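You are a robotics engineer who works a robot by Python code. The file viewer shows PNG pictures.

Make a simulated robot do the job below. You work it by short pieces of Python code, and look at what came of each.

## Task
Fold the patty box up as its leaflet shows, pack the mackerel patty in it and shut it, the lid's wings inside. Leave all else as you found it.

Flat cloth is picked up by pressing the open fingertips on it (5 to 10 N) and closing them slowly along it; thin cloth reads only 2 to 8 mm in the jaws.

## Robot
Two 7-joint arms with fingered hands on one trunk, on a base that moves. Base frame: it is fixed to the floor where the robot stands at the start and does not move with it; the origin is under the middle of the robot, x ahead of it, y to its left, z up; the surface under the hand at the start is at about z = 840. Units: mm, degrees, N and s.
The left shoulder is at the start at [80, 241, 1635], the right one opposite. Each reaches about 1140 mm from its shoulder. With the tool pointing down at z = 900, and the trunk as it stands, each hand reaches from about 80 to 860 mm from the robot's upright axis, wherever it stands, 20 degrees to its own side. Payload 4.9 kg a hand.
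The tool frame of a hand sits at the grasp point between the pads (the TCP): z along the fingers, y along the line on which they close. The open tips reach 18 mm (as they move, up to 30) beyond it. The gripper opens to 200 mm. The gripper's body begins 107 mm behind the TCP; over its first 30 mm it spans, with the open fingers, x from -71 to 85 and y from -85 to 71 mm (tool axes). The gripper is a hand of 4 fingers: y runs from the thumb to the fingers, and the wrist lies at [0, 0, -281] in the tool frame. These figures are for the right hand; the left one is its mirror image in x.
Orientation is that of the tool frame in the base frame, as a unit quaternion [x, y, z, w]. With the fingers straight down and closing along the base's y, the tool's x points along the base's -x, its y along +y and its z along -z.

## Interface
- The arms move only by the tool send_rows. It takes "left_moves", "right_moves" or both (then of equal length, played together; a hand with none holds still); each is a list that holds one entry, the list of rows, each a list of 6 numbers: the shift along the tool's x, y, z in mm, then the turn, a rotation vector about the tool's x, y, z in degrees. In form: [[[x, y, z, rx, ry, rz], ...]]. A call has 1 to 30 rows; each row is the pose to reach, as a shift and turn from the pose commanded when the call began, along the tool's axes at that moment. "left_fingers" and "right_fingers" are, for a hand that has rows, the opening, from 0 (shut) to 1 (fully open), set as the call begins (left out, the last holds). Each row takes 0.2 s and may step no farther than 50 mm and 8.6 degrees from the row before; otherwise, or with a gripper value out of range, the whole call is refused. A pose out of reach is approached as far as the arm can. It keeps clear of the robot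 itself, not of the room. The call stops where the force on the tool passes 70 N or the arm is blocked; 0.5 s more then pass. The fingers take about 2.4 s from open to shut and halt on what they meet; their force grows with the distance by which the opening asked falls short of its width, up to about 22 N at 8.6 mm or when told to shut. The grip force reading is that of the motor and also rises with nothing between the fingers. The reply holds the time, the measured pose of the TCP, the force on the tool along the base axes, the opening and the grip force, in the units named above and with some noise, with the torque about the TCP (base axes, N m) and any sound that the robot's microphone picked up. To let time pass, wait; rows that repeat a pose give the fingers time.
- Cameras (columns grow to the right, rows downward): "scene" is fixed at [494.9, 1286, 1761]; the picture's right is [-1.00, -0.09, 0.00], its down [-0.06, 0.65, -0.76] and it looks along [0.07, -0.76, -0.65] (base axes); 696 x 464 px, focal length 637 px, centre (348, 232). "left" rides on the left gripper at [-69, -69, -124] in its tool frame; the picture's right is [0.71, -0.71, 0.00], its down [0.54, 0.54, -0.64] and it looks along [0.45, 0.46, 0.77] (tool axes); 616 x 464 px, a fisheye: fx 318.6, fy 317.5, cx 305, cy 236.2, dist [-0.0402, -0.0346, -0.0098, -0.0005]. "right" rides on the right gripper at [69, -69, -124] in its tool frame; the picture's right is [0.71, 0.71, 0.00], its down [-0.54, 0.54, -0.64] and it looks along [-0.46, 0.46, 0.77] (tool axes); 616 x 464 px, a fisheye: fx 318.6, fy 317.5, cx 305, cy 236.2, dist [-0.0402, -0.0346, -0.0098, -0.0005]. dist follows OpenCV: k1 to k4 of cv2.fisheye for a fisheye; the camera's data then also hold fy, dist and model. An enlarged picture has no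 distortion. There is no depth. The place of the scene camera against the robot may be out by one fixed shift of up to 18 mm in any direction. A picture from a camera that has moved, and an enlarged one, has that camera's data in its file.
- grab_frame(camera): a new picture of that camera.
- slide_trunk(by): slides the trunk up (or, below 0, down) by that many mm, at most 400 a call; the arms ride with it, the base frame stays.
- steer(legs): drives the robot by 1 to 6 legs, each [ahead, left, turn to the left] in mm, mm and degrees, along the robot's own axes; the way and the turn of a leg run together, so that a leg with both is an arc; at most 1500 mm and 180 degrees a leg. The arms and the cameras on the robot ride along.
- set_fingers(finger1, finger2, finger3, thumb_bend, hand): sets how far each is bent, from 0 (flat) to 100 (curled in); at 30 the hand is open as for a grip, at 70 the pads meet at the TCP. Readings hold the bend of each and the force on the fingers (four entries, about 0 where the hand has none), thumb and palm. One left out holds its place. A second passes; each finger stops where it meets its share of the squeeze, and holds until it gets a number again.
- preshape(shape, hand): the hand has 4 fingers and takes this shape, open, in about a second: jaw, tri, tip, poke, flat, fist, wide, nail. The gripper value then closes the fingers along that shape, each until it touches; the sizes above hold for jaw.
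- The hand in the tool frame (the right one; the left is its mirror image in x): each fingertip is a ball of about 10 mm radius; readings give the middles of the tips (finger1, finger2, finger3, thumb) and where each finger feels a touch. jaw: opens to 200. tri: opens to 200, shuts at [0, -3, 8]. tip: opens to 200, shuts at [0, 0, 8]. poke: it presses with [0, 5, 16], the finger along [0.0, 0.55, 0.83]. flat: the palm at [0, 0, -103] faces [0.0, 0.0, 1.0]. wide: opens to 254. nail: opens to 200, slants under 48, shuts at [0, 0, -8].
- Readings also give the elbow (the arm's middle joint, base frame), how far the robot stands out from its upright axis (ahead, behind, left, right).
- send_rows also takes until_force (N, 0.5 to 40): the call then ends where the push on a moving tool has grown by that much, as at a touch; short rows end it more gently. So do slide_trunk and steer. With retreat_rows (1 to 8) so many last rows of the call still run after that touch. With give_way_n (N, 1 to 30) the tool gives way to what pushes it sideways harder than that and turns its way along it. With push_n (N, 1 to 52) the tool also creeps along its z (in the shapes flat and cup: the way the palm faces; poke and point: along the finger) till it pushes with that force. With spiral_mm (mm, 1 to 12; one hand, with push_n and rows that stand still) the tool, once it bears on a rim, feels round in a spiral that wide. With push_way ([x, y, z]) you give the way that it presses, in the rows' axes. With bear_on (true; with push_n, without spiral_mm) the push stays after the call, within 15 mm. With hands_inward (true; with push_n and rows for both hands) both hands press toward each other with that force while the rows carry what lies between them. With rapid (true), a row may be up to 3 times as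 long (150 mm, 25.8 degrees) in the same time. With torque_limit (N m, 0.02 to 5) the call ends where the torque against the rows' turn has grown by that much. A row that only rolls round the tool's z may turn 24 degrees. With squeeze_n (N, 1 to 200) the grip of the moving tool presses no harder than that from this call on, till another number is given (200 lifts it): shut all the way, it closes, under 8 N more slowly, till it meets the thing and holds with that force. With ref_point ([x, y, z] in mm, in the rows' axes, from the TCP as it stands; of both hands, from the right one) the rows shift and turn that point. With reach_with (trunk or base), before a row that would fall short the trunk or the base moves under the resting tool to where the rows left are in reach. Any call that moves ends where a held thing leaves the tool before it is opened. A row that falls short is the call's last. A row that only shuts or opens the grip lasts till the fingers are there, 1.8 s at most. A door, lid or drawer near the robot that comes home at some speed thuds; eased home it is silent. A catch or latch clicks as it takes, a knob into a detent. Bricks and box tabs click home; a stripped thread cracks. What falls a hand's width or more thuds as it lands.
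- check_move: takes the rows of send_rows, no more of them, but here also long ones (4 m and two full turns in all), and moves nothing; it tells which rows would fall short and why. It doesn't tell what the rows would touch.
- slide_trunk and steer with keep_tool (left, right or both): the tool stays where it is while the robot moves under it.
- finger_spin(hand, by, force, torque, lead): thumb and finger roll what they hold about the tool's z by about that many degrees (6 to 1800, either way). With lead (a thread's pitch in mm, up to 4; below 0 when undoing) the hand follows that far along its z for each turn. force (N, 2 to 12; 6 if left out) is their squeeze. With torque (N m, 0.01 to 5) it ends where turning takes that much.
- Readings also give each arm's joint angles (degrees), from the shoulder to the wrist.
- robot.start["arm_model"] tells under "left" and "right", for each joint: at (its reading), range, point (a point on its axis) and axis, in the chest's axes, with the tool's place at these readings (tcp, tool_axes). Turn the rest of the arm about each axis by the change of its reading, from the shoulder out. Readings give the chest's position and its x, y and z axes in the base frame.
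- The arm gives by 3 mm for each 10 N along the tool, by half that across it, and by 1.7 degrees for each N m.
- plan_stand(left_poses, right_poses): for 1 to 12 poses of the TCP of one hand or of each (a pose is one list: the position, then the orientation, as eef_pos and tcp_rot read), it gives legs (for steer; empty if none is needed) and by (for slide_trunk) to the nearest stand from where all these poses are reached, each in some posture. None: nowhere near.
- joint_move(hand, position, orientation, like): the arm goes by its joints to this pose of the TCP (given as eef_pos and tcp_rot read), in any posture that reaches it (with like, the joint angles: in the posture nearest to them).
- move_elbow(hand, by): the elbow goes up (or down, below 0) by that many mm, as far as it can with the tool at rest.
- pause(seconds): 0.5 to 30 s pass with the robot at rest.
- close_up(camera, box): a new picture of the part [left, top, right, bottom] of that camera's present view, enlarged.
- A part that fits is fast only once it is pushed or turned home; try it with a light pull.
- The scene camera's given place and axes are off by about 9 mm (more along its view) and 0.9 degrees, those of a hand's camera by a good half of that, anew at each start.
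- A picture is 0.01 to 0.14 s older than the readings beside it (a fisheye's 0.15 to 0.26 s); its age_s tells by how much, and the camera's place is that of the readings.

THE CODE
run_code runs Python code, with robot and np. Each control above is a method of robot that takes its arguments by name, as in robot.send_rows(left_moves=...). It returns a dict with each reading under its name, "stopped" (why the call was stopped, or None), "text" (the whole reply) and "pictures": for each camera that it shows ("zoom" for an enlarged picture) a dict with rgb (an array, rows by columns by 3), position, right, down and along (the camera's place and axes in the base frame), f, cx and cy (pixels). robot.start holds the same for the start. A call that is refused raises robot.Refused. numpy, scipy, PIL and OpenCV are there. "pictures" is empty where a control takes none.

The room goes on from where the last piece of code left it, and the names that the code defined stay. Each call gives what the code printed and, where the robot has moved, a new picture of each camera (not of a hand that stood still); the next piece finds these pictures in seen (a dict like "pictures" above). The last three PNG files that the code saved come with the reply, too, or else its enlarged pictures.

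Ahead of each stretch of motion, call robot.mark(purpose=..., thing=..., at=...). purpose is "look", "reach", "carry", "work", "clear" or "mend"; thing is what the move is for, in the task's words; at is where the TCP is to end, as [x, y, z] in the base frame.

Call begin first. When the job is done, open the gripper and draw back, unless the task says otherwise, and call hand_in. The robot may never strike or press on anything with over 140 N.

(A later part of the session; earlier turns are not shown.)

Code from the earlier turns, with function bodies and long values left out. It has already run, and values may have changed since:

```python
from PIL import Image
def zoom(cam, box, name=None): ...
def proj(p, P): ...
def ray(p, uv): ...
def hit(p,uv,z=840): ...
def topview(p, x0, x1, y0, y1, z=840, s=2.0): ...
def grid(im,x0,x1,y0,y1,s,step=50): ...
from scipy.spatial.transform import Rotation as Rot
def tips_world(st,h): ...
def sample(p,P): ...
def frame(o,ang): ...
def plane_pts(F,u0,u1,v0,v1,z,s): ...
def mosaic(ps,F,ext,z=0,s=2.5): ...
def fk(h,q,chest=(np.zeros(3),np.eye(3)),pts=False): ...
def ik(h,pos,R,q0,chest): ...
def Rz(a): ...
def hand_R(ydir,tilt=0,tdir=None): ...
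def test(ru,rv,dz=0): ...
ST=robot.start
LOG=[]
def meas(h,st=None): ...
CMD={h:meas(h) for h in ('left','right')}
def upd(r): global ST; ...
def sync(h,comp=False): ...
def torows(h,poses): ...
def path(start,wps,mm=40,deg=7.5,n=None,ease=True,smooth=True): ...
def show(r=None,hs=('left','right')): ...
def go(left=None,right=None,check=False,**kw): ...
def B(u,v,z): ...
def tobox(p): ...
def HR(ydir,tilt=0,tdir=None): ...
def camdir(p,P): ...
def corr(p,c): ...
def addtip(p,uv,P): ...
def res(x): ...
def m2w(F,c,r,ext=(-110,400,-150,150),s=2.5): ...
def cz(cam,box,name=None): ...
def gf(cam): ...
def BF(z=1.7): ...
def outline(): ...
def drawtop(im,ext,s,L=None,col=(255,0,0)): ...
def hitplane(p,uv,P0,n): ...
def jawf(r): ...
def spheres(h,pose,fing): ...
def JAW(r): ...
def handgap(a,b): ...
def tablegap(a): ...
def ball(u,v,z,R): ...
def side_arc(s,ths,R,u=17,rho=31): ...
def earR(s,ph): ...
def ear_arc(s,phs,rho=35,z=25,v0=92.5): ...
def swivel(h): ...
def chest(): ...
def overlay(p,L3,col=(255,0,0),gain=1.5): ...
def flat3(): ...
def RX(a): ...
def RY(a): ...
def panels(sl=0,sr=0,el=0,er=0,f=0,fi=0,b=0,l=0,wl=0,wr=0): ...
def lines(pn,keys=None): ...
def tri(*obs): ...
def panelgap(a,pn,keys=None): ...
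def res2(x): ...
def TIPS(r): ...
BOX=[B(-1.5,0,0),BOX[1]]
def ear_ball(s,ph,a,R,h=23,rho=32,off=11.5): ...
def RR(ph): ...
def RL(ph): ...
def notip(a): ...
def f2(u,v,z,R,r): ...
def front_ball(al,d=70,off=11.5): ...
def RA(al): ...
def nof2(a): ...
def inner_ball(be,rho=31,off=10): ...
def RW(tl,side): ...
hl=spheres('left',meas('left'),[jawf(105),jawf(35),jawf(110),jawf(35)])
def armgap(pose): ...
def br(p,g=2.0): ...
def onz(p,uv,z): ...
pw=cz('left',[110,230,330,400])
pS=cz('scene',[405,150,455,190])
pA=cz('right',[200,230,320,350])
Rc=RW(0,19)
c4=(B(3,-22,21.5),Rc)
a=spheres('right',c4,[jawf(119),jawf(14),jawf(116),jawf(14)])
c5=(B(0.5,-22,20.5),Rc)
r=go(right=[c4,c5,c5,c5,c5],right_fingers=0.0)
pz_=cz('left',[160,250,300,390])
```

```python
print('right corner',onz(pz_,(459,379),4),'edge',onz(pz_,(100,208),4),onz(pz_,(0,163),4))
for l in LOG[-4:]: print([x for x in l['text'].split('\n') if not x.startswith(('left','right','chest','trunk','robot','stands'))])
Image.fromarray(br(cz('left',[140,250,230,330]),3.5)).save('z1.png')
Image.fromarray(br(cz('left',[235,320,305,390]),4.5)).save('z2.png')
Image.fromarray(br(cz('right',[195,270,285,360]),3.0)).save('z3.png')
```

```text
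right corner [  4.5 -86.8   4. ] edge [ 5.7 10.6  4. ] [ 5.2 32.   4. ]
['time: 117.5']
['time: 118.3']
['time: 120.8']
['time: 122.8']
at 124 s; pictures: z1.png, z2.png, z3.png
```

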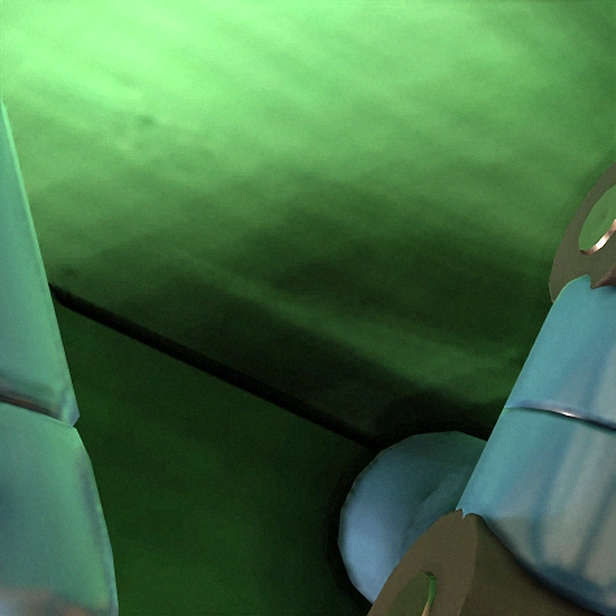

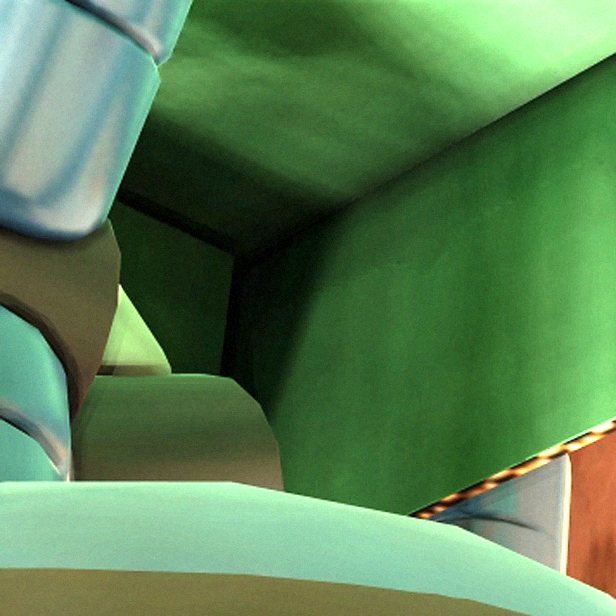

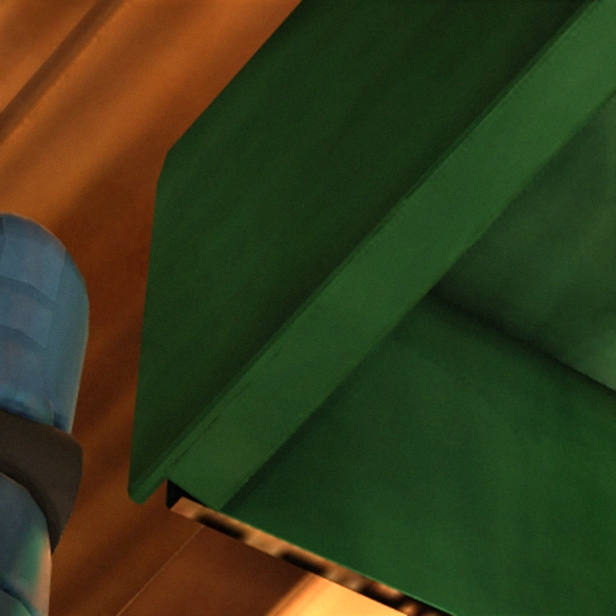

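```python
def extra(r): return [x for x in r['text'].split('\n') if not x.startswith(('left','right','chest','trunk','robot','stands','time'))]
c6=(B(-2,-22,20.8),Rc)
r=go(right=[(B(-0.8,-22,20.6),Rc),c6,c6,c6]); show(r); print(extra(r),r['right_touch'],r.get('right_mean force'),[tobox(t).round(1) for t in tips_world(ST,'right')[[1,3]]])
Image.fromarray(br(cz('left',[140,250,230,330]),3.5)).save('z1.png')
Image.fromarray(br(cz('right',[195,270,285,360]),3.0)).save('z3.png')
```

```text
t 125.6 stopped: None | sound: []
  left pos [544.5, -88.9, 860.2] box [153.4  -0.3  20.2] F [-0.7, 1.3, 18.5] gap 94.5 ff [1.9, 13.8, 0.0, 0.0, 4.3, 0.1] q [-31.7, 15.7, -5.0, 70.0, 1.5, -85.7, -158.0]
  right pos [390.6, -71.0, 860.8] box [ -0.  -21.7  20.8] F [3.3, -0.4, 0.1] gap 17.1 ff [1.3, 14.0, 0.1, 0.1, 11.4, 0.1] q [-19.8, -19.9, 2.3, 105.5, 17.1, -75.5, 29.7]
[] [[115.0, 1.8, 14.9], [0.2, 2.9, 4.1], None, [0.3, -2.7, 2.7]] [1.42, -0.3, -0.05] [array([  9.9, -19.9,  16.8]), array([-10.4, -20.7,  17.9])]
at 126 s; pictures: scene, right, z1.png, z3.png
```

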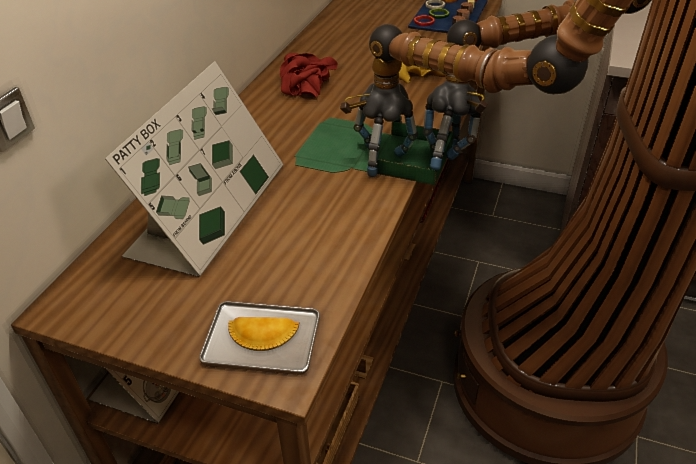

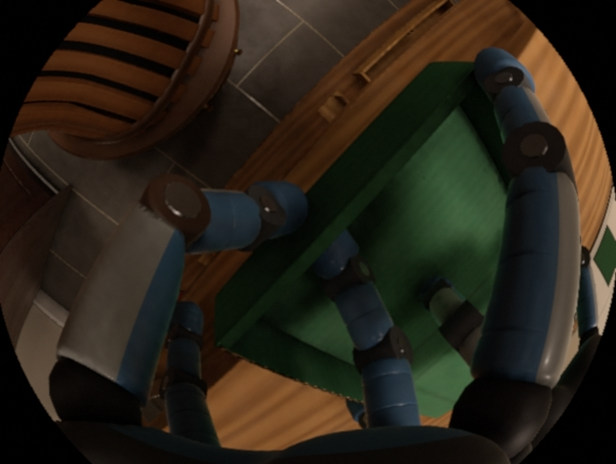

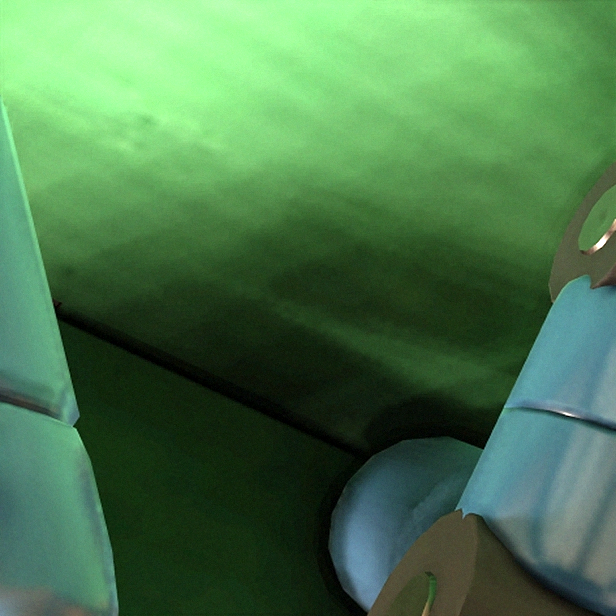

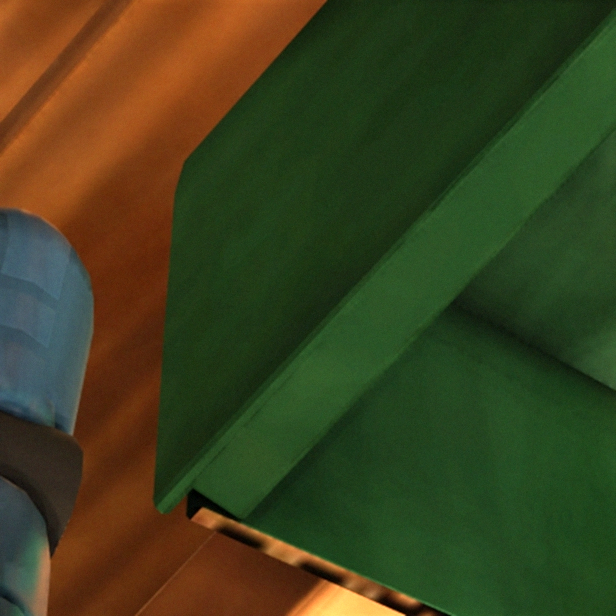

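```python
c7=(B(-1,-22,17.3),Rc)
robot.mark(purpose='work',thing='inner front wall of the patty box: press it down so the tabs click in',at=c7[0].tolist())
r=go(right=[(B(-1.6,-22,19.5),Rc),(B(-1.3,-22,18.3),Rc),c7,c7,c7]); show(r); print(extra(r),r['right_touch'],r.get('right_mean force'),[tobox(t).round(1) for t in tips_world(ST,'right')[[1,3]]]); print([k for k in r if not k.startswith(('left','right'))])
Image.fromarray(br(cz('left',[140,250,230,330]),3.5)).save('z1.png')
Image.fromarray(br(cz('right',[195,270,285,360]),3.0)).save('z3.png')
```

```text
t 126.7 stopped: None | sound: []
  left pos [544.4, -88.9, 860.2] box [153.3  -0.3  20.2] F [0.2, 1.3, 18.4] gap 94.5 ff [1.9, 13.4, 0.0, 0.0, 3.9, 0.0] q [-31.7, 15.7, -5.0, 69.9, 1.5, -85.6, -158.0]
  right pos [389.4, -70.5, 860.1] box [ -1.3 -21.5  20.1] F [-0.5, 1.2, 5.1] gap 16.7 ff [1.6, 15.3, 0.1, 0.1, 16.8, 0.1] q [-19.7, -19.7, 2.4, 105.2, 17.3, -75.5, 29.5]
[] [[114.5, 1.6, 13.9], [-0.7, 3.4, 3.6], None, [-0.2, -3.1, 3.2]] [-0.42, -0.39, 5.18] [array([  8.6, -19.8,  16.1]), array([-11.7, -20.5,  17.2])]
['stopped', 'text', 'time', 'trunk travel left (down, up)', 'robot x, y, heading', 'stands out', 'chest position', 'chest axes', 'pictures']
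at 127 s; pictures: scene, z1.png, z3.png
```

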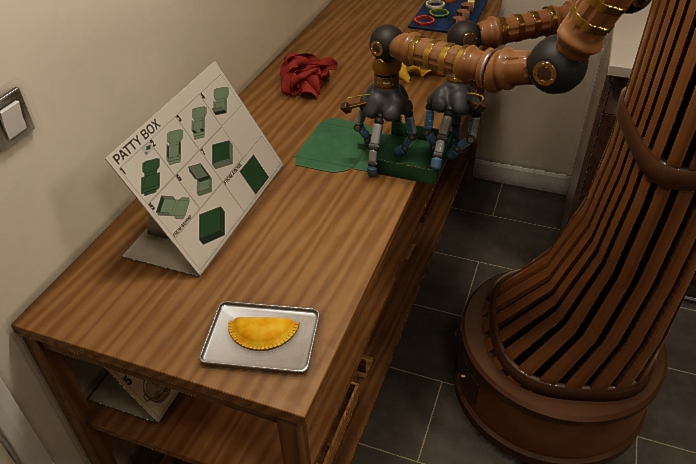

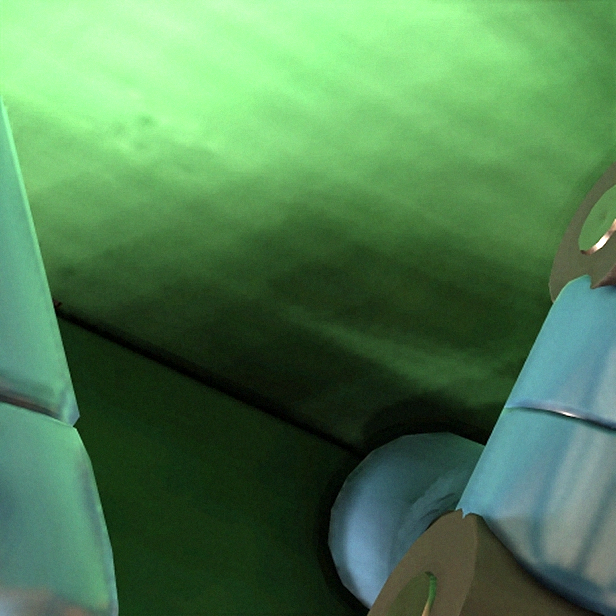

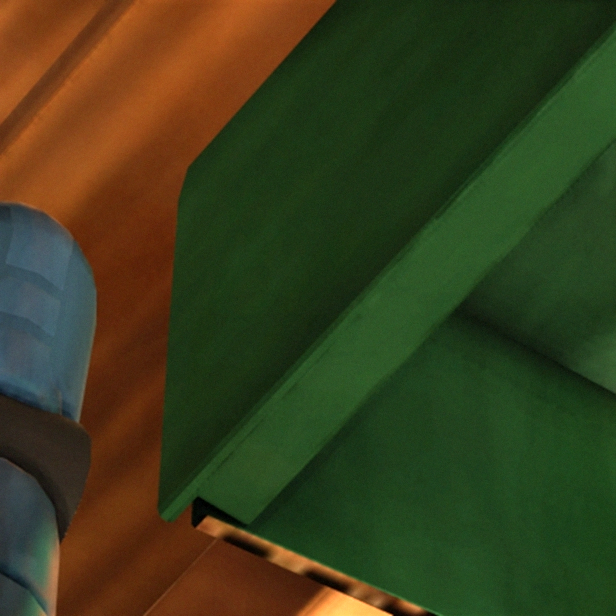

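```python
c8=(B(-0.6,-22,13.5),Rc)
r=go(right=[(B(-0.9,-22,16),Rc),(B(-0.7,-22,14.7),Rc),c8,c8,c8]); show(r); print(extra(r),r['right_touch'],r.get('right_mean force'),[tobox(t).round(1) for t in tips_world(ST,'right')[[1,3]]])
Image.fromarray(br(cz('left',[140,250,230,330]),3.5)).save('z1.png')
Image.fromarray(br(cz('right',[195,270,285,360]),3.0)).save('z3.png')
```

```text
t 127.8 stopped: None | sound: []
  left pos [544.4, -88.9, 860.2] box [153.3  -0.3  20.2] F [0.7, 0.6, 18.1] gap 94.5 ff [1.9, 13.2, 0.0, 0.1, 3.9, 0.1] q [-31.7, 15.8, -5.0, 69.7, 1.5, -85.5, -158.0]
  right pos [389.9, -70.8, 857.8] box [ -0.8 -21.7  17.8] F [-2.9, 0.4, 15.0] gap 17.1 ff [2.1, 16.0, 0.0, 0.0, 20.3, 0.0] q [-19.7, -19.6, 2.5, 104.9, 17.6, -75.3, 29.2]
[] [[115.2, 0.9, 13.3], [-0.1, 3.5, 3.8], None, [-0.7, -2.7, 3.1]] [-3.62, 0.41, 14.14] [array([  9.1, -19.9,  13.8]), array([-11.2, -20.6,  15. ])]
at 128 s; pictures: scene, z1.png, z3.png
```

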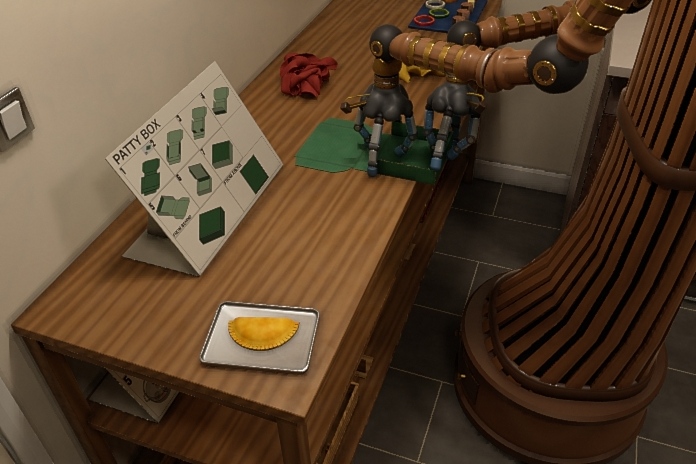

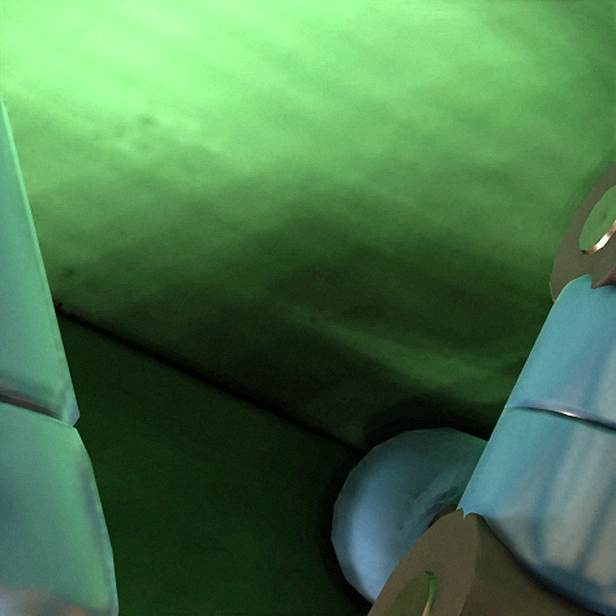

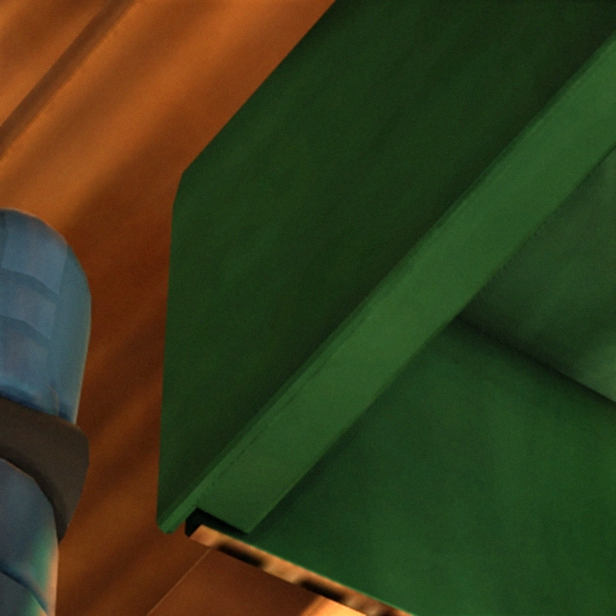

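```python
import re
for l in LOG:
    m=[x for x in l['text'].split('\n') if re.search('click|sound|hear|thud|micro',x)]
    if m: print(l['time'],m)
print(LOG[-1]['text'])
ps=[cz('left',[135,270,185,320]) for _ in range(4)]
im=np.mean([p['rgb'] for p in ps],0); Image.fromarray(np.clip(255*(im/90)**0.6,0,255).astype(np.uint8)).save('z1.png')
ps=[cz('left',[235,325,285,375]) for _ in range(4)]
im=np.mean([p['rgb'] for p in ps],0); Image.fromarray(np.clip(255*(im/50)**0.6,0,255).astype(np.uint8)).save('z2.png')
```

```text
time: 127.8
left_eef_pos: [544.4, -88.9, 860.2]
left_tcp_rot: [-0.613, 0.79, 0.0, -0.002]
left_ft_force: [0.7, 0.6, 18.1]
left_mean force: [0.07, 1.34, 17.65]
left_moment: [0.1, 0.32, -0.01]
left_finger_gap: 94.5
left_gripper_force: 9.5
left_shape: fingers
left_bend: [32.0, 61.0, 30.0, 60.0]
left_finger forces: [1.9, 13.2, 0.0, 0.1, 3.9, 0.1]
left_fingertips: [[-104.8, 0.6, 8.5], [1.0, 34.0, 6.8], [109.0, -0.4, 7.6], [0.2, -30.7, 7.6]]
left_touch: [[-92.2, -0.2, -23.2], [-3.0, 32.4, 18.6], -, [-0.5, -33.0, 18.2]]
left_joint angles: [-31.7, 15.8, -5.0, 69.7, 1.5, -85.5, -158.0]
left_elbow: [212.2, 152.3, 1217.5]
right_eef_pos: [389.9, -70.8, 857.8]
right_tcp_rot: [0.781, 0.601, 0.133, -0.102]
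right_ft_force: [-2.9, 0.4, 15.0]
right_mean force: [-3.62, 0.41, 14.14]
right_moment: [0.24, -0.03, -0.06]
right_finger_gap: 17.1
right_gripper_force: 22.1
right_shape: tip
right_bend: [25.0, 71.0, 26.0, 67.0]
right_finger forces: [2.1, 16.0, 0.0, 0.0, 20.3, 0.0]
right_fingertips: [[117.0, 0.2, 6.2], [0.4, 9.9, 4.4], [-115.8, 0.0, 6.6], [0.0, -10.4, 3.0]]
right_touch: [[115.2, 0.9, 13.3], [-0.1, 3.5, 3.8], -, [-0.7, -2.7, 3.1]]
right_joint angles: [-19.7, -19.6, 2.5, 104.9, 17.6, -75.3, 29.2]
right_elbow: [-24.4, -278.3, 1202.1]
right joints allow a turn about the tool's z of: [140.0, -250.0]
trunk travel left (down, up): [-652.0, 188.0]
robot x, y, heading: [-1.7, 2.0, 0.2]
stands out: [655.0, 300.0, 348.0, 349.0]
chest position: [0.5, -1.3, 1633.8]
chest axes: [[1.0, 0.0, -0.0003], [0.0, 1.0, 0.0005], [0.0003, -0.0005, 1.0]]
at 128 s; pictures: z1.png, z2.png
```

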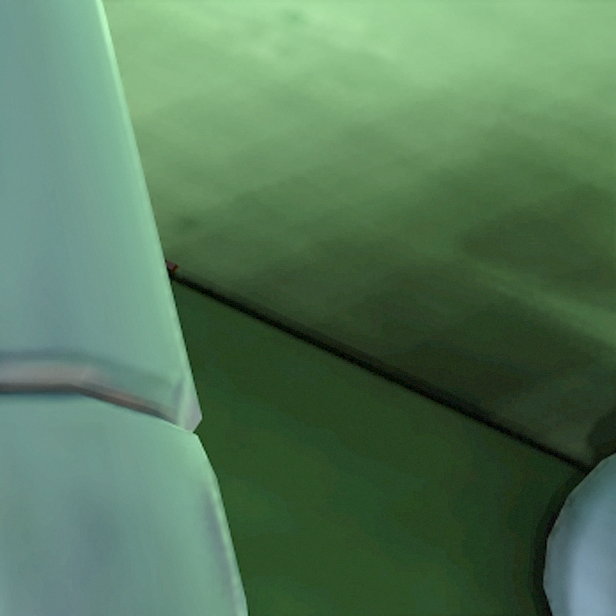

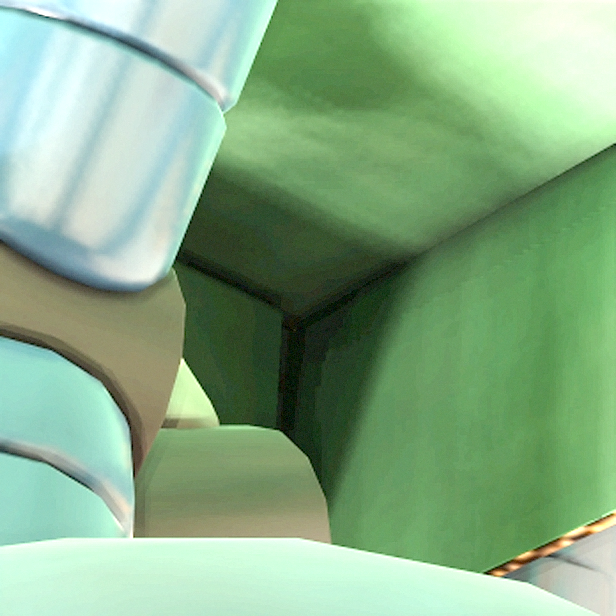

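```python
c9=(B(-0.6,-22,19.5),Rc)
r=go(right=[(B(-0.6,-22,16),Rc)]+[c9]*2,right_fingers=0.10); show(r); print(extra(r),r.get('right_touch'),[tobox(t).round(1) for t in tips_world(ST,'right')[[1,3]]])
Image.fromarray(br(cz('left',[140,250,230,330]),3.5)).save('z1.png')
Image.fromarray(br(cz('right',[195,270,285,360]),3.0)).save('z3.png')
```

```text
t 128.9 stopped: None | sound: []
  left pos [544.5, -88.9, 860.2] box [153.4  -0.3  20.2] F [0.3, 0.7, 17.7] gap 94.5 ff [1.9, 13.4, 0.1, 0.2, 3.8, 0.0] q [-31.7, 15.7, -5.0, 69.9, 1.5, -85.7, -158.0]
  right pos [391.4, -70.3, 859.9] box [  0.6 -20.8  19.9] F [0.2, -0.2, -0.4] gap 19.0 ff [0.4, 1.1, 0.0, 0.0, 1.1, 0.1] q [-19.7, -19.6, 2.3, 105.3, 17.0, -75.8, 29.6]
[] [[114.8, 1.3, 14.1], [0.6, 3.9, 4.8], None, [0.6, -3.7, 3.4]] [array([ 12.5, -18.7,  15.9]), array([-11.1, -19.3,  16.1])]
at 129 s; pictures: scene, z1.png, z3.png
```

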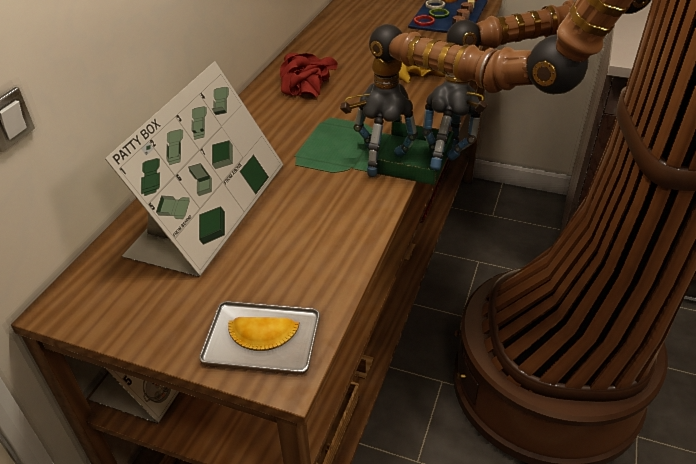

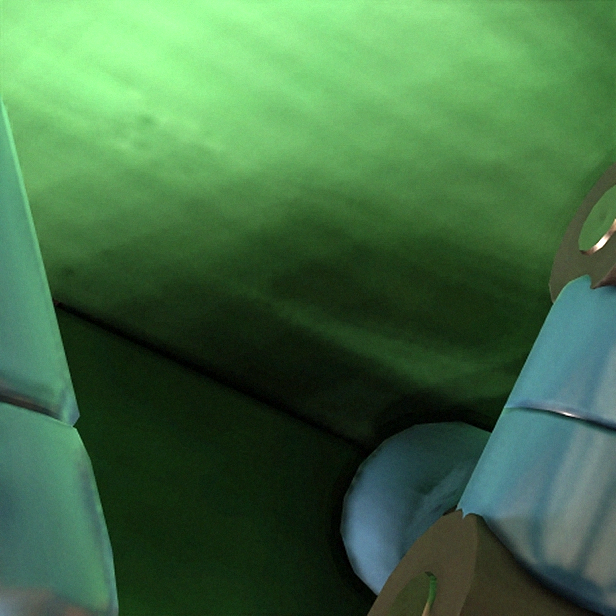

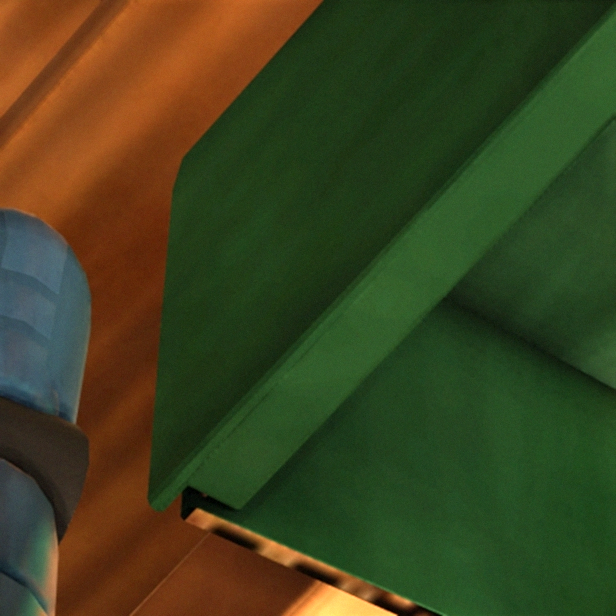

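```python
Rd=RW(18,12)
up=[(B(0.6,-22,36),RW(0,18)),(B(-1,-22,56),RW(5,16)),f2(8,-22,65,RW(12,14),24),f2(2,-22,61,Rd,24)]
robot.mark(purpose='reach',thing='top of the front wall of the patty box',at=up[-1][0].tolist())
r=go(right=[CMD['right']]+up,right_fingers=0.14); show(r,('right',)); print(extra(r),[tobox(t).round(1) for t in tips_world(ST,'right')])
pT=cz('right',[195,40,515,360]); Image.fromarray(overlay(pT,lines(panels(sl=90,sr=90,el=90,er=90,f=90,fi=180),['front']),gain=2.2)).save('z3.png')
pS=cz('scene',[405,125,475,190]); Image.fromarray(br(pS,2.0)).save('z2.png')
Image.fromarray(br(cz('left',[140,250,300,400]),3.5)).save('z1.png')
```

```text
t 130.6 stopped: None | sound: []
  right pos [367.8, -64.7, 901.6] box [-23.7 -21.3  61.6] F [0.3, -0.4, 0.0] gap 28.1 ff [0.0, 0.1, 0.1, 0.0, 0.1, 0.1] q [-21.7, -28.4, -8.7, 115.8, -9.1, -66.7, 47.2]
[] [array([-27.1, 117. , 103.6]), array([  1. , -20.8,  61.7]), array([ -26.4, -162. ,   42.1]), array([-43.3, -18.8,  46.9])]
at 131 s; pictures: scene, right, z3.png, z2.png, z1.png
```

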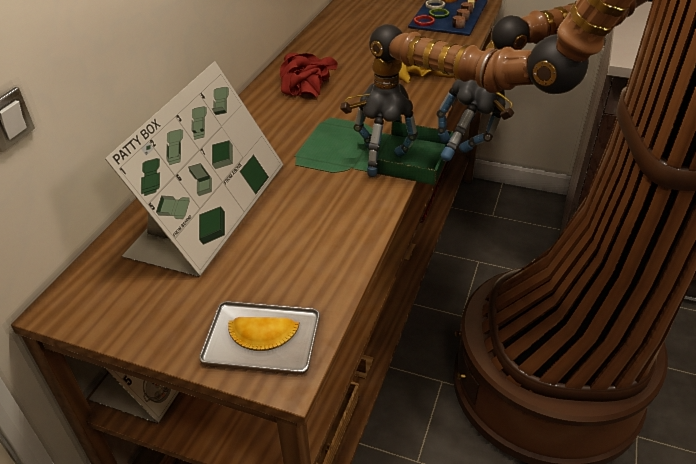

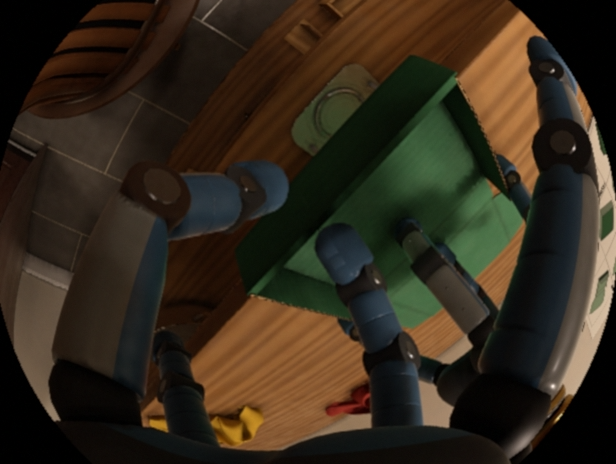

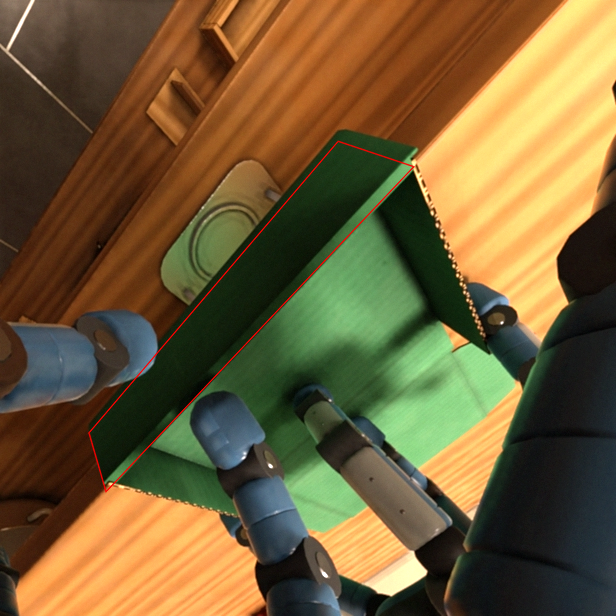

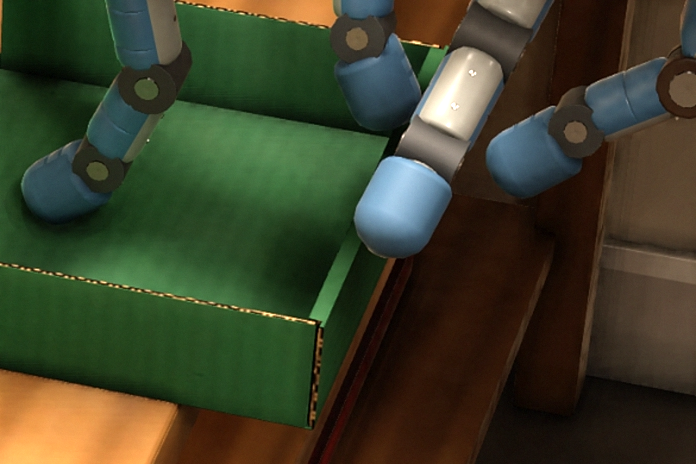

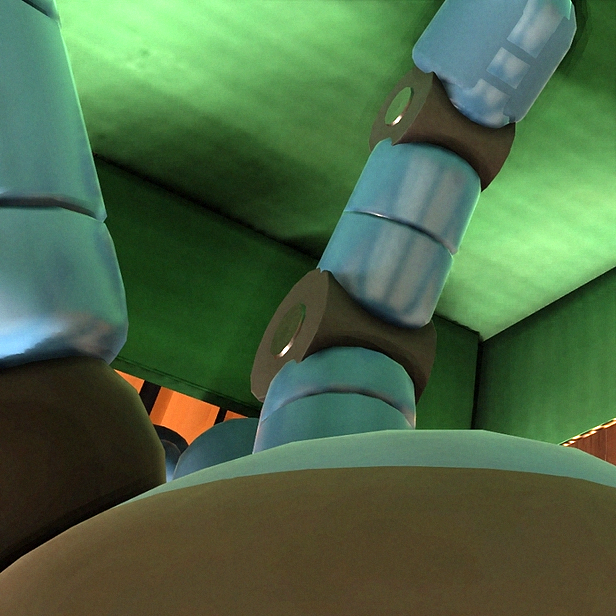

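```python
sync('right'); p0,Rq=CMD['right']; p0=p0+Rz(BOX[1])@np.array([0.5,0,0])
robot.mark(purpose='work',thing='top of the front wall of the patty box: press it down',at=(p0-[0,0,8]).tolist())
r=go(right=[(p0-[0,0,d],Rq) for d in (3,5.5,7.5,9.5,11.5,13.5,15.5)],until_force=15); show(r); print(extra(r),r.get('right_touch'),[tobox(t).round(1) for t in tips_world(ST,'right')[[1]]])
Image.fromarray(br(cz('left',[140,250,300,400]),3.5)).save('z1.png')
```

```text
t 132.4 stopped: None | sound: ['click, click']
  left pos [544.5, -88.9, 860.2] box [153.4  -0.3  20.2] F [-0.8, 1.0, 17.8] gap 94.4 ff [1.9, 13.5, 0.1, 0.0, 3.9, 0.1] q [-31.7, 15.8, -5.0, 69.7, 1.5, -85.5, -158.1]
  right pos [369.8, -64.8, 892.5] box [-21.7 -20.9  52.5] F [-0.4, -2.8, 12.8] gap 29.8 ff [0.0, 12.9, 0.1, 0.0, 0.0, 0.1] q [-21.5, -28.3, -8.8, 114.1, -9.6, -64.6, 47.6]
['heard: click, click'] [None, [-1.9, 18.8, 14.8], None, None] [array([  1.3, -21.1,  53.3])]
at 132 s; pictures: scene, right, z1.png
```

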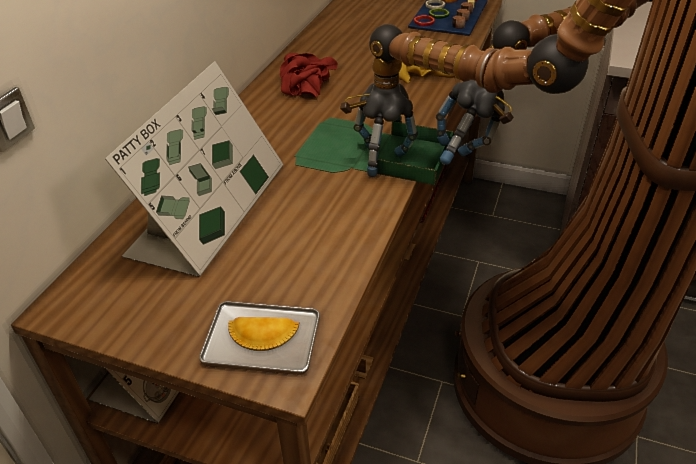

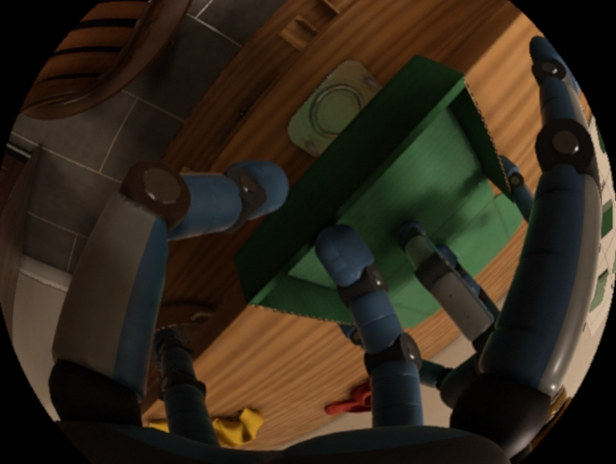

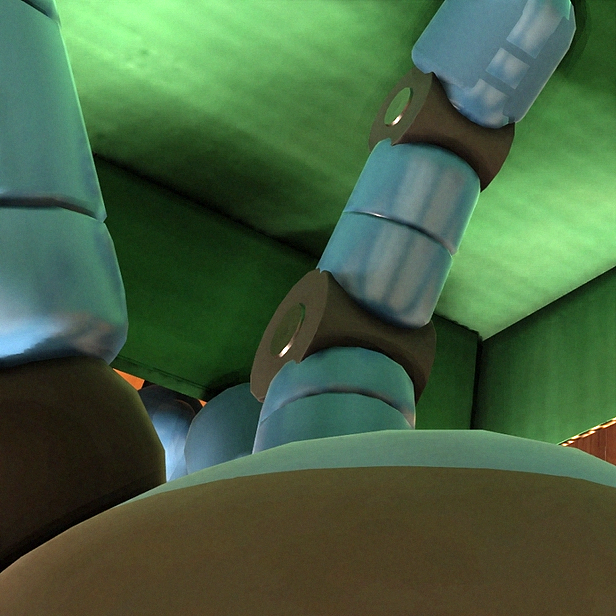

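```python
Sp=cz('scene',[215,300,315,367]); 
F0w=frame([0,0,845],0); ext=(620,850,420,640)
im=grid(mosaic([Sp],F0w,ext,s=3.5),*ext,3.5,step=20); Image.fromarray(im).save('z1.png')
Image.fromarray(br(Sp,1.2)).save('z2.png')
Sc=gf('scene'); ext=(-150,650,-600,800)
Image.fromarray(grid(mosaic([Sc],BF(1),ext,s=1.0),*ext,1.0,step=100)).save('z3.png')
```

```text
at 132 s; pictures: z1.png, z2.png, z3.png
```

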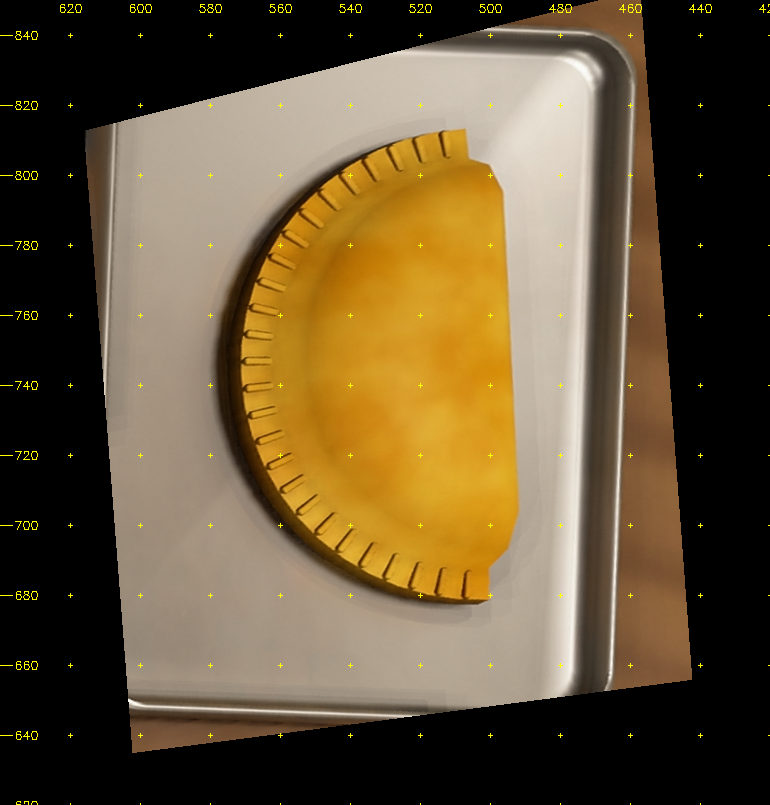

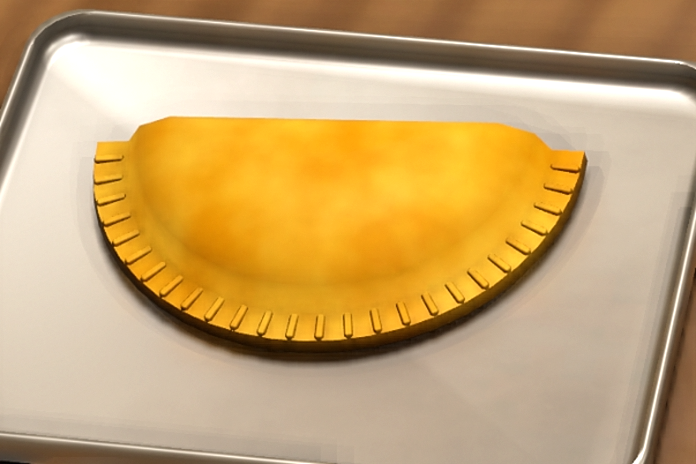

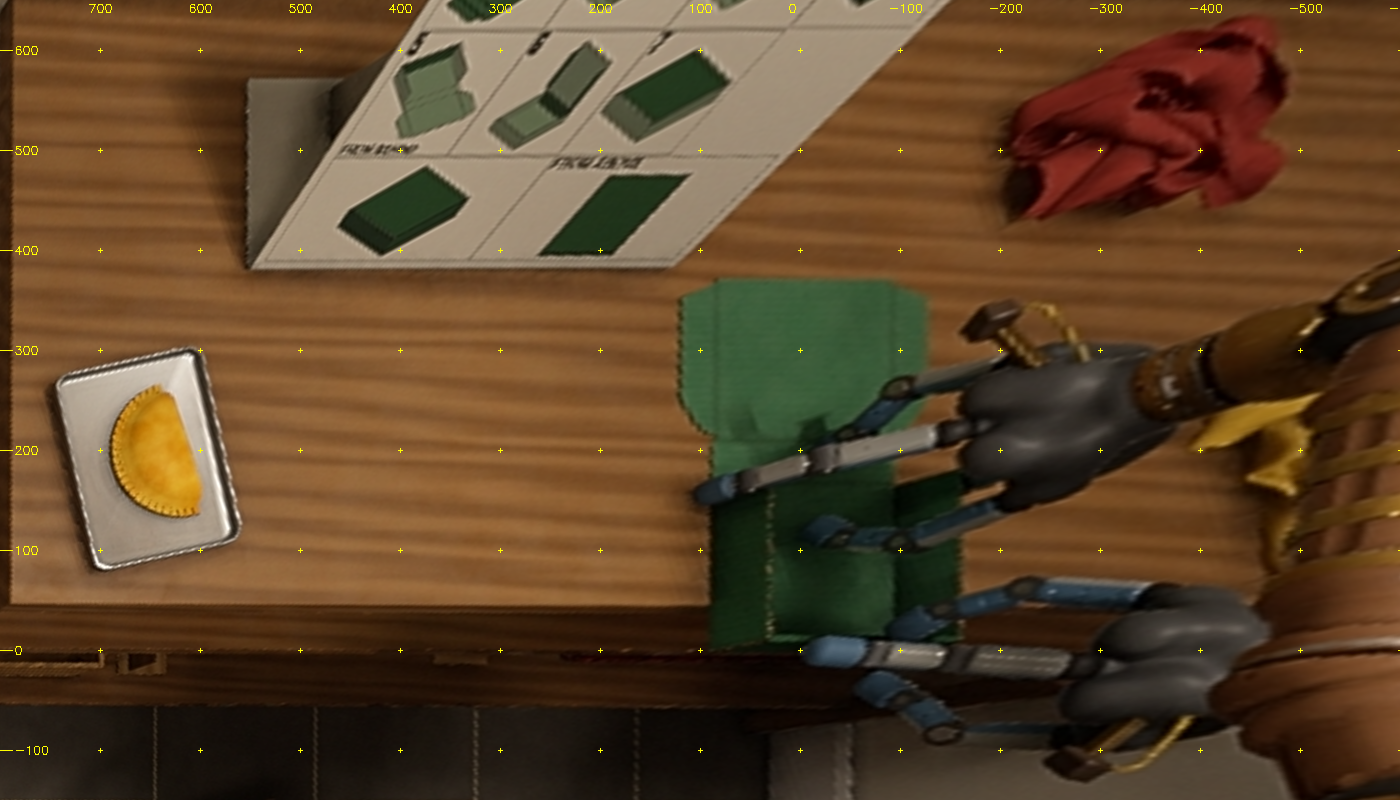

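```python
sync('right',True); sync('left',True)
def WR(ydir,tilt=0,tdir=None): return hand_R(ydir,tilt,tdir)
PAT=np.array([744.8,535.0]); PA=2.6
pR0,RR0=meas('right'); rel=(pR0+[0,0,24],RR0)
wL=[(B(153,0,75),HR(-180)),(B(160,130,150),HR(-165)),(np.array([PAT[0],PAT[1],1035.]),WR(PA-135))]
wR=[(B(-25,-50,105),HR(-25,14,10)),(B(20,-35,135),HR(-62,7,0)),(B(125,0,150),HR(-90))]
pL=path(CMD['left'],wL,n=22); pR=path(rel,wR,n=22)
fL=[jawf(137),jawf(35),jawf(137),jawf(35)]
print([handgap(spheres('left',a,fL),spheres('right',b,TIPS(min(110,24+8.3*i))))[0] for i,(a,b) in enumerate(zip(pL,pR))])
pn=panels(sl=88,sr=88,el=90,er=90,f=90,fi=180)
print([panelgap(spheres('left',a,fL),pn,['sideL','sideR','front'])[0] for a in pL[:8]])
print([panelgap(spheres('right',b,TIPS(min(110,24+8.3*i))),pn)[0] for i,b in enumerate(pR)])
r=go(left=pL,right=pR,check=True)
# later poses, with the trunk 90 lower
ch=chest(); ch2=(ch[0]-[0,0,90],ch[1])
def tr(h,poses,q,ch):
    for n,p in poses:
        q,e=ik(h,p[0],p[1],q,ch); P=fk(h,q,ch,True)[2]; print(h,n,q.round(0),round(e,1),'elbow',P[3].round(0),'wrist',P[5].round(0))
    return q
tr('right',[('grip',(B(125,0,38),HR(-90))),('mid',(B(135,-50,38),HR(0))),('end',(B(230,-100,38),HR(90))),('wing',(B(8,-100,-15),HR(90,70,0))),('up',(B(170,-100,170),HR(90,30,0))),('shut',(B(310,-100,110),HR(90,10,0)))],[-22,-5,0,95,0,-95,130],ch2)
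tr('left',[('patty',(np.array([*PAT,860.]),WR(PA-135))),('place',(B(272,-100,22),HR(-135))),('lid',(B(85,-100,22),HR(-135,15,180))),('back',(B(375,-50,25),HR(-135,35,-90)))],[20,30,0,60,0,-90,-150],ch2)
```

```text
[np.float64(53.7), np.float64(51.5), np.float64(59.5), np.float64(75.8), np.float64(60.0), np.float64(58.2), np.float64(67.5), np.float64(86.2), np.float64(111.9), np.float64(139.5), np.float64(155.2), np.float64(179.4), np.float64(210.1), np.float64(245.7), np.float64(282.3), np.float64(308.9), np.float64(337.0), np.float64(366.8), np.float64(398.6), np.float64(429.1), np.float64(454.5), np.float64(468.1)]
[28.7, 44.8, 58.1, 70.4, 74.7, 84.2, 99.0, 118.7]
[22.9, 31.0, 39.2, 47.4, 54.9, 56.9, 60.0, 63.6, 67.8, 72.6, 77.8, 81.3, 76.8, 72.4, 70.0, 69.7, 73.3, 78.0, 80.7, 83.8, 87.0, 88.7]
every row is in reach
left fingertips at the last pose, as now bent (base frame): [[667.0, 605.0, 1026.0], [722.0, 508.0, 1028.0], [824.0, 460.0, 1027.0], [765.0, 557.0, 1028.0]]
right fingertips at the last pose, as now bent (base frame): [[657.0, -119.0, 996.0], [511.0, -105.0, 978.0], [381.0, -48.0, 995.0], [522.0, -60.0, 977.0]]
right grip [ -22.    2.    2.  102.   -0. -104.  125.] 0.0 elbow [ 131. -222. 1099.] wrist [ 517.  -81. 1159.]
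right mid [ -19.    0.    5.  104.   -0. -104.   29.] 0.0 elbow [ 116. -233. 1097.] wrist [ 514. -132. 1159.]
right end [  -7.    9.    3.   94.   -0. -103.  -72.] 0.0 elbow [ 183. -233. 1108.] wrist [ 594. -205. 1159.]
right wing [-52. -31.  -8.  95. -82. -68.  21.] 0.0 elbow [ -49. -392. 1138.] wrist [123. -82. 921.]
right up [-32. -12.  14. 129. -13. -92. -60.] 0.0 elbow [  36. -280. 1098.] wrist [ 400. -154. 1253.]
right shut [ -30.   16.   33.   97.  -11. -100.  -81.] 0.0 elbow [ 223. -184. 1124.] wrist [ 624. -213. 1226.]
left patty [  38.   46.  -42.   40.   29.  -79. -145.] 0.0 elbow [ 360.  429. 1255.] wrist [ 745.  535. 1141.]
left place [-19.  46. -53.  46.  36. -80. -95.] 0.0 elbow [ 383.   97. 1250.] wrist [ 634. -215. 1143.]
left lid [ -0.  47. -90.  73.  62. -86. -74.] 0.0 elbow [ 404.  196. 1242.] wrist [ 524. -186. 1133.]
left back [ -16.   56.  -56.   11.   90.  -59. -142.] 17.1 elbow [ 434.   98. 1315.] wrist [ 766.  -32. 1103.]
at 132 s; pictures: scene
```

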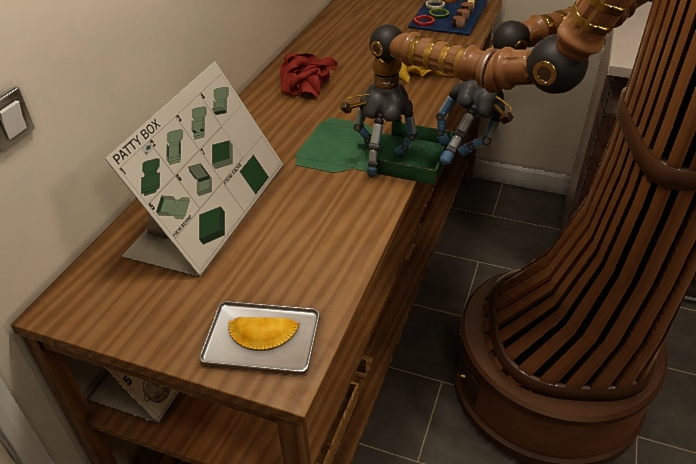

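```python
robot.mark(purpose='clear',thing='patty box tray',at=rel[0].tolist())
r=go(right=path(CMD['right'],[rel],n=2,ease=False)); show(r,('right',))
r=upd(robot.set_fingers(finger1=8,finger3=8,hand='left')); print(r['left_bend'],r['left_finger forces'])
sync('left',True); sync('right')
robot.mark(purpose='reach',thing='mackerel patty (left hand) and patty box tray (right hand)',at=[PAT[0],PAT[1],1035])
pL=path(CMD['left'],wL,n=22); pR=path(CMD['right'],wR,n=22)
r=go(left=pL,right=pR,right_fingers=1.0); show(r); print(extra(r))
```

```text
t 133.4 stopped: None | sound: []
  right pos [369.1, -65.5, 914.4] box [-22.2 -21.8  74.4] F [-0.2, 0.7, -0.7] gap 27.6 ff [0.0, 0.1, 0.0, 0.0, 0.1, 0.0] q [-21.4, -28.6, -8.9, 117.6, -9.0, -68.2, 46.8]
[16.0, 61.0, 13.0, 60.0] [0.1, 13.7, 0.0, 0.1, 4.0, 0.1]
t 135.2 stopped: stopped in row 3 (left hand): the held thing left the tool; the commanded pose is now the measured one | sound: []
  left pos [544.8, -88.5, 877.3] box [153.6   0.2  37.3] F [0.8, 0.1, 0.5] gap 128.5 ff [0.0, 0.0, 0.1, 0.0, 0.0, 0.0] q [-31.1, 14.9, -5.8, 73.5, 1.5, -88.2, -157.8]
  right pos [368.0, -69.7, 918.0] box [-22.2 -26.1  78. ] F [0.5, 0.1, 0.5] gap 95.7 ff [0.0, 0.0, 0.0, 0.1, 0.1, 0.0] q [-20.5, -28.8, -9.2, 118.4, -9.1, -69.6, 48.0]
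['stopped in row 3 (left hand): the held thing left the tool; the commanded pose is now the measured one']
at 135 s; pictures: scene, right, left
```

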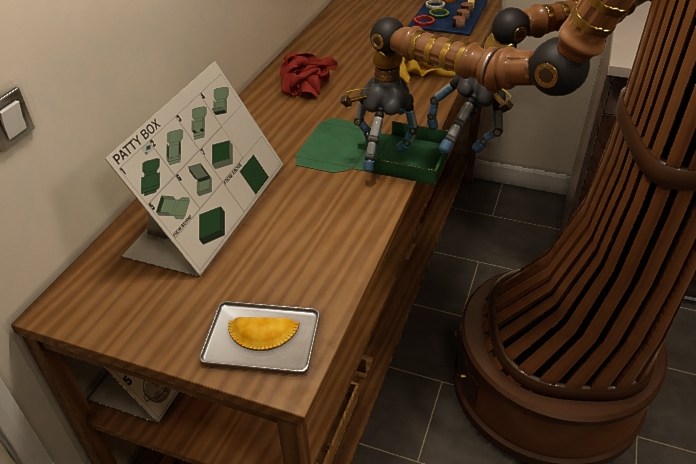

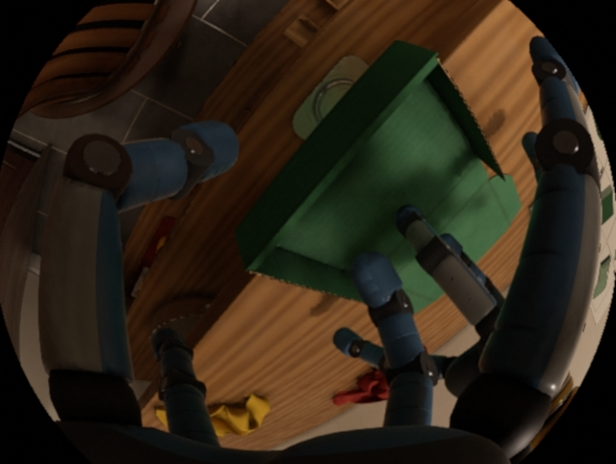

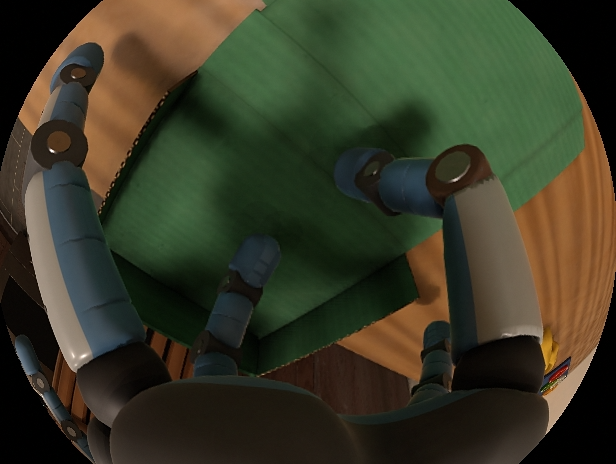

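```python
sync('left'); sync('right')
pL=path(CMD['left'],wL,n=21); pR=path(CMD['right'],wR,n=21)
g=[handgap(spheres('left',a,fL),spheres('right',b,TIPS(min(110,66+8.3*i))))[0] for i,(a,b) in enumerate(zip(pL,pR))]; print(min(g))
if min(g)>15:
    r=go(left=pL,right=pR,right_fingers=1.0); show(r); print(extra(r))
```

```text
31.0
t 141.8 stopped: None | sound: []
  left pos [743.7, 537.0, 1034.3] box [188.6 655.6 194.3] F [0.1, 0.9, 0.8] gap 129.0 ff [0.0, 0.1, 0.0, 0.1, 0.0, 0.1] q [14.7, 38.5, 18.1, 60.0, -11.1, -96.6, -163.0]
  right pos [517.4, -81.9, 989.3] box [125.4  -0.3 149.3] F [0.4, -0.3, -0.9] gap 198.5 ff [0.0, 0.0, 0.0, 0.0, 0.0, 0.1] q [4.7, 1.8, -25.6, 105.9, 0.5, -107.2, 125.8]
[]
at 142 s; pictures: scene, right, left
```

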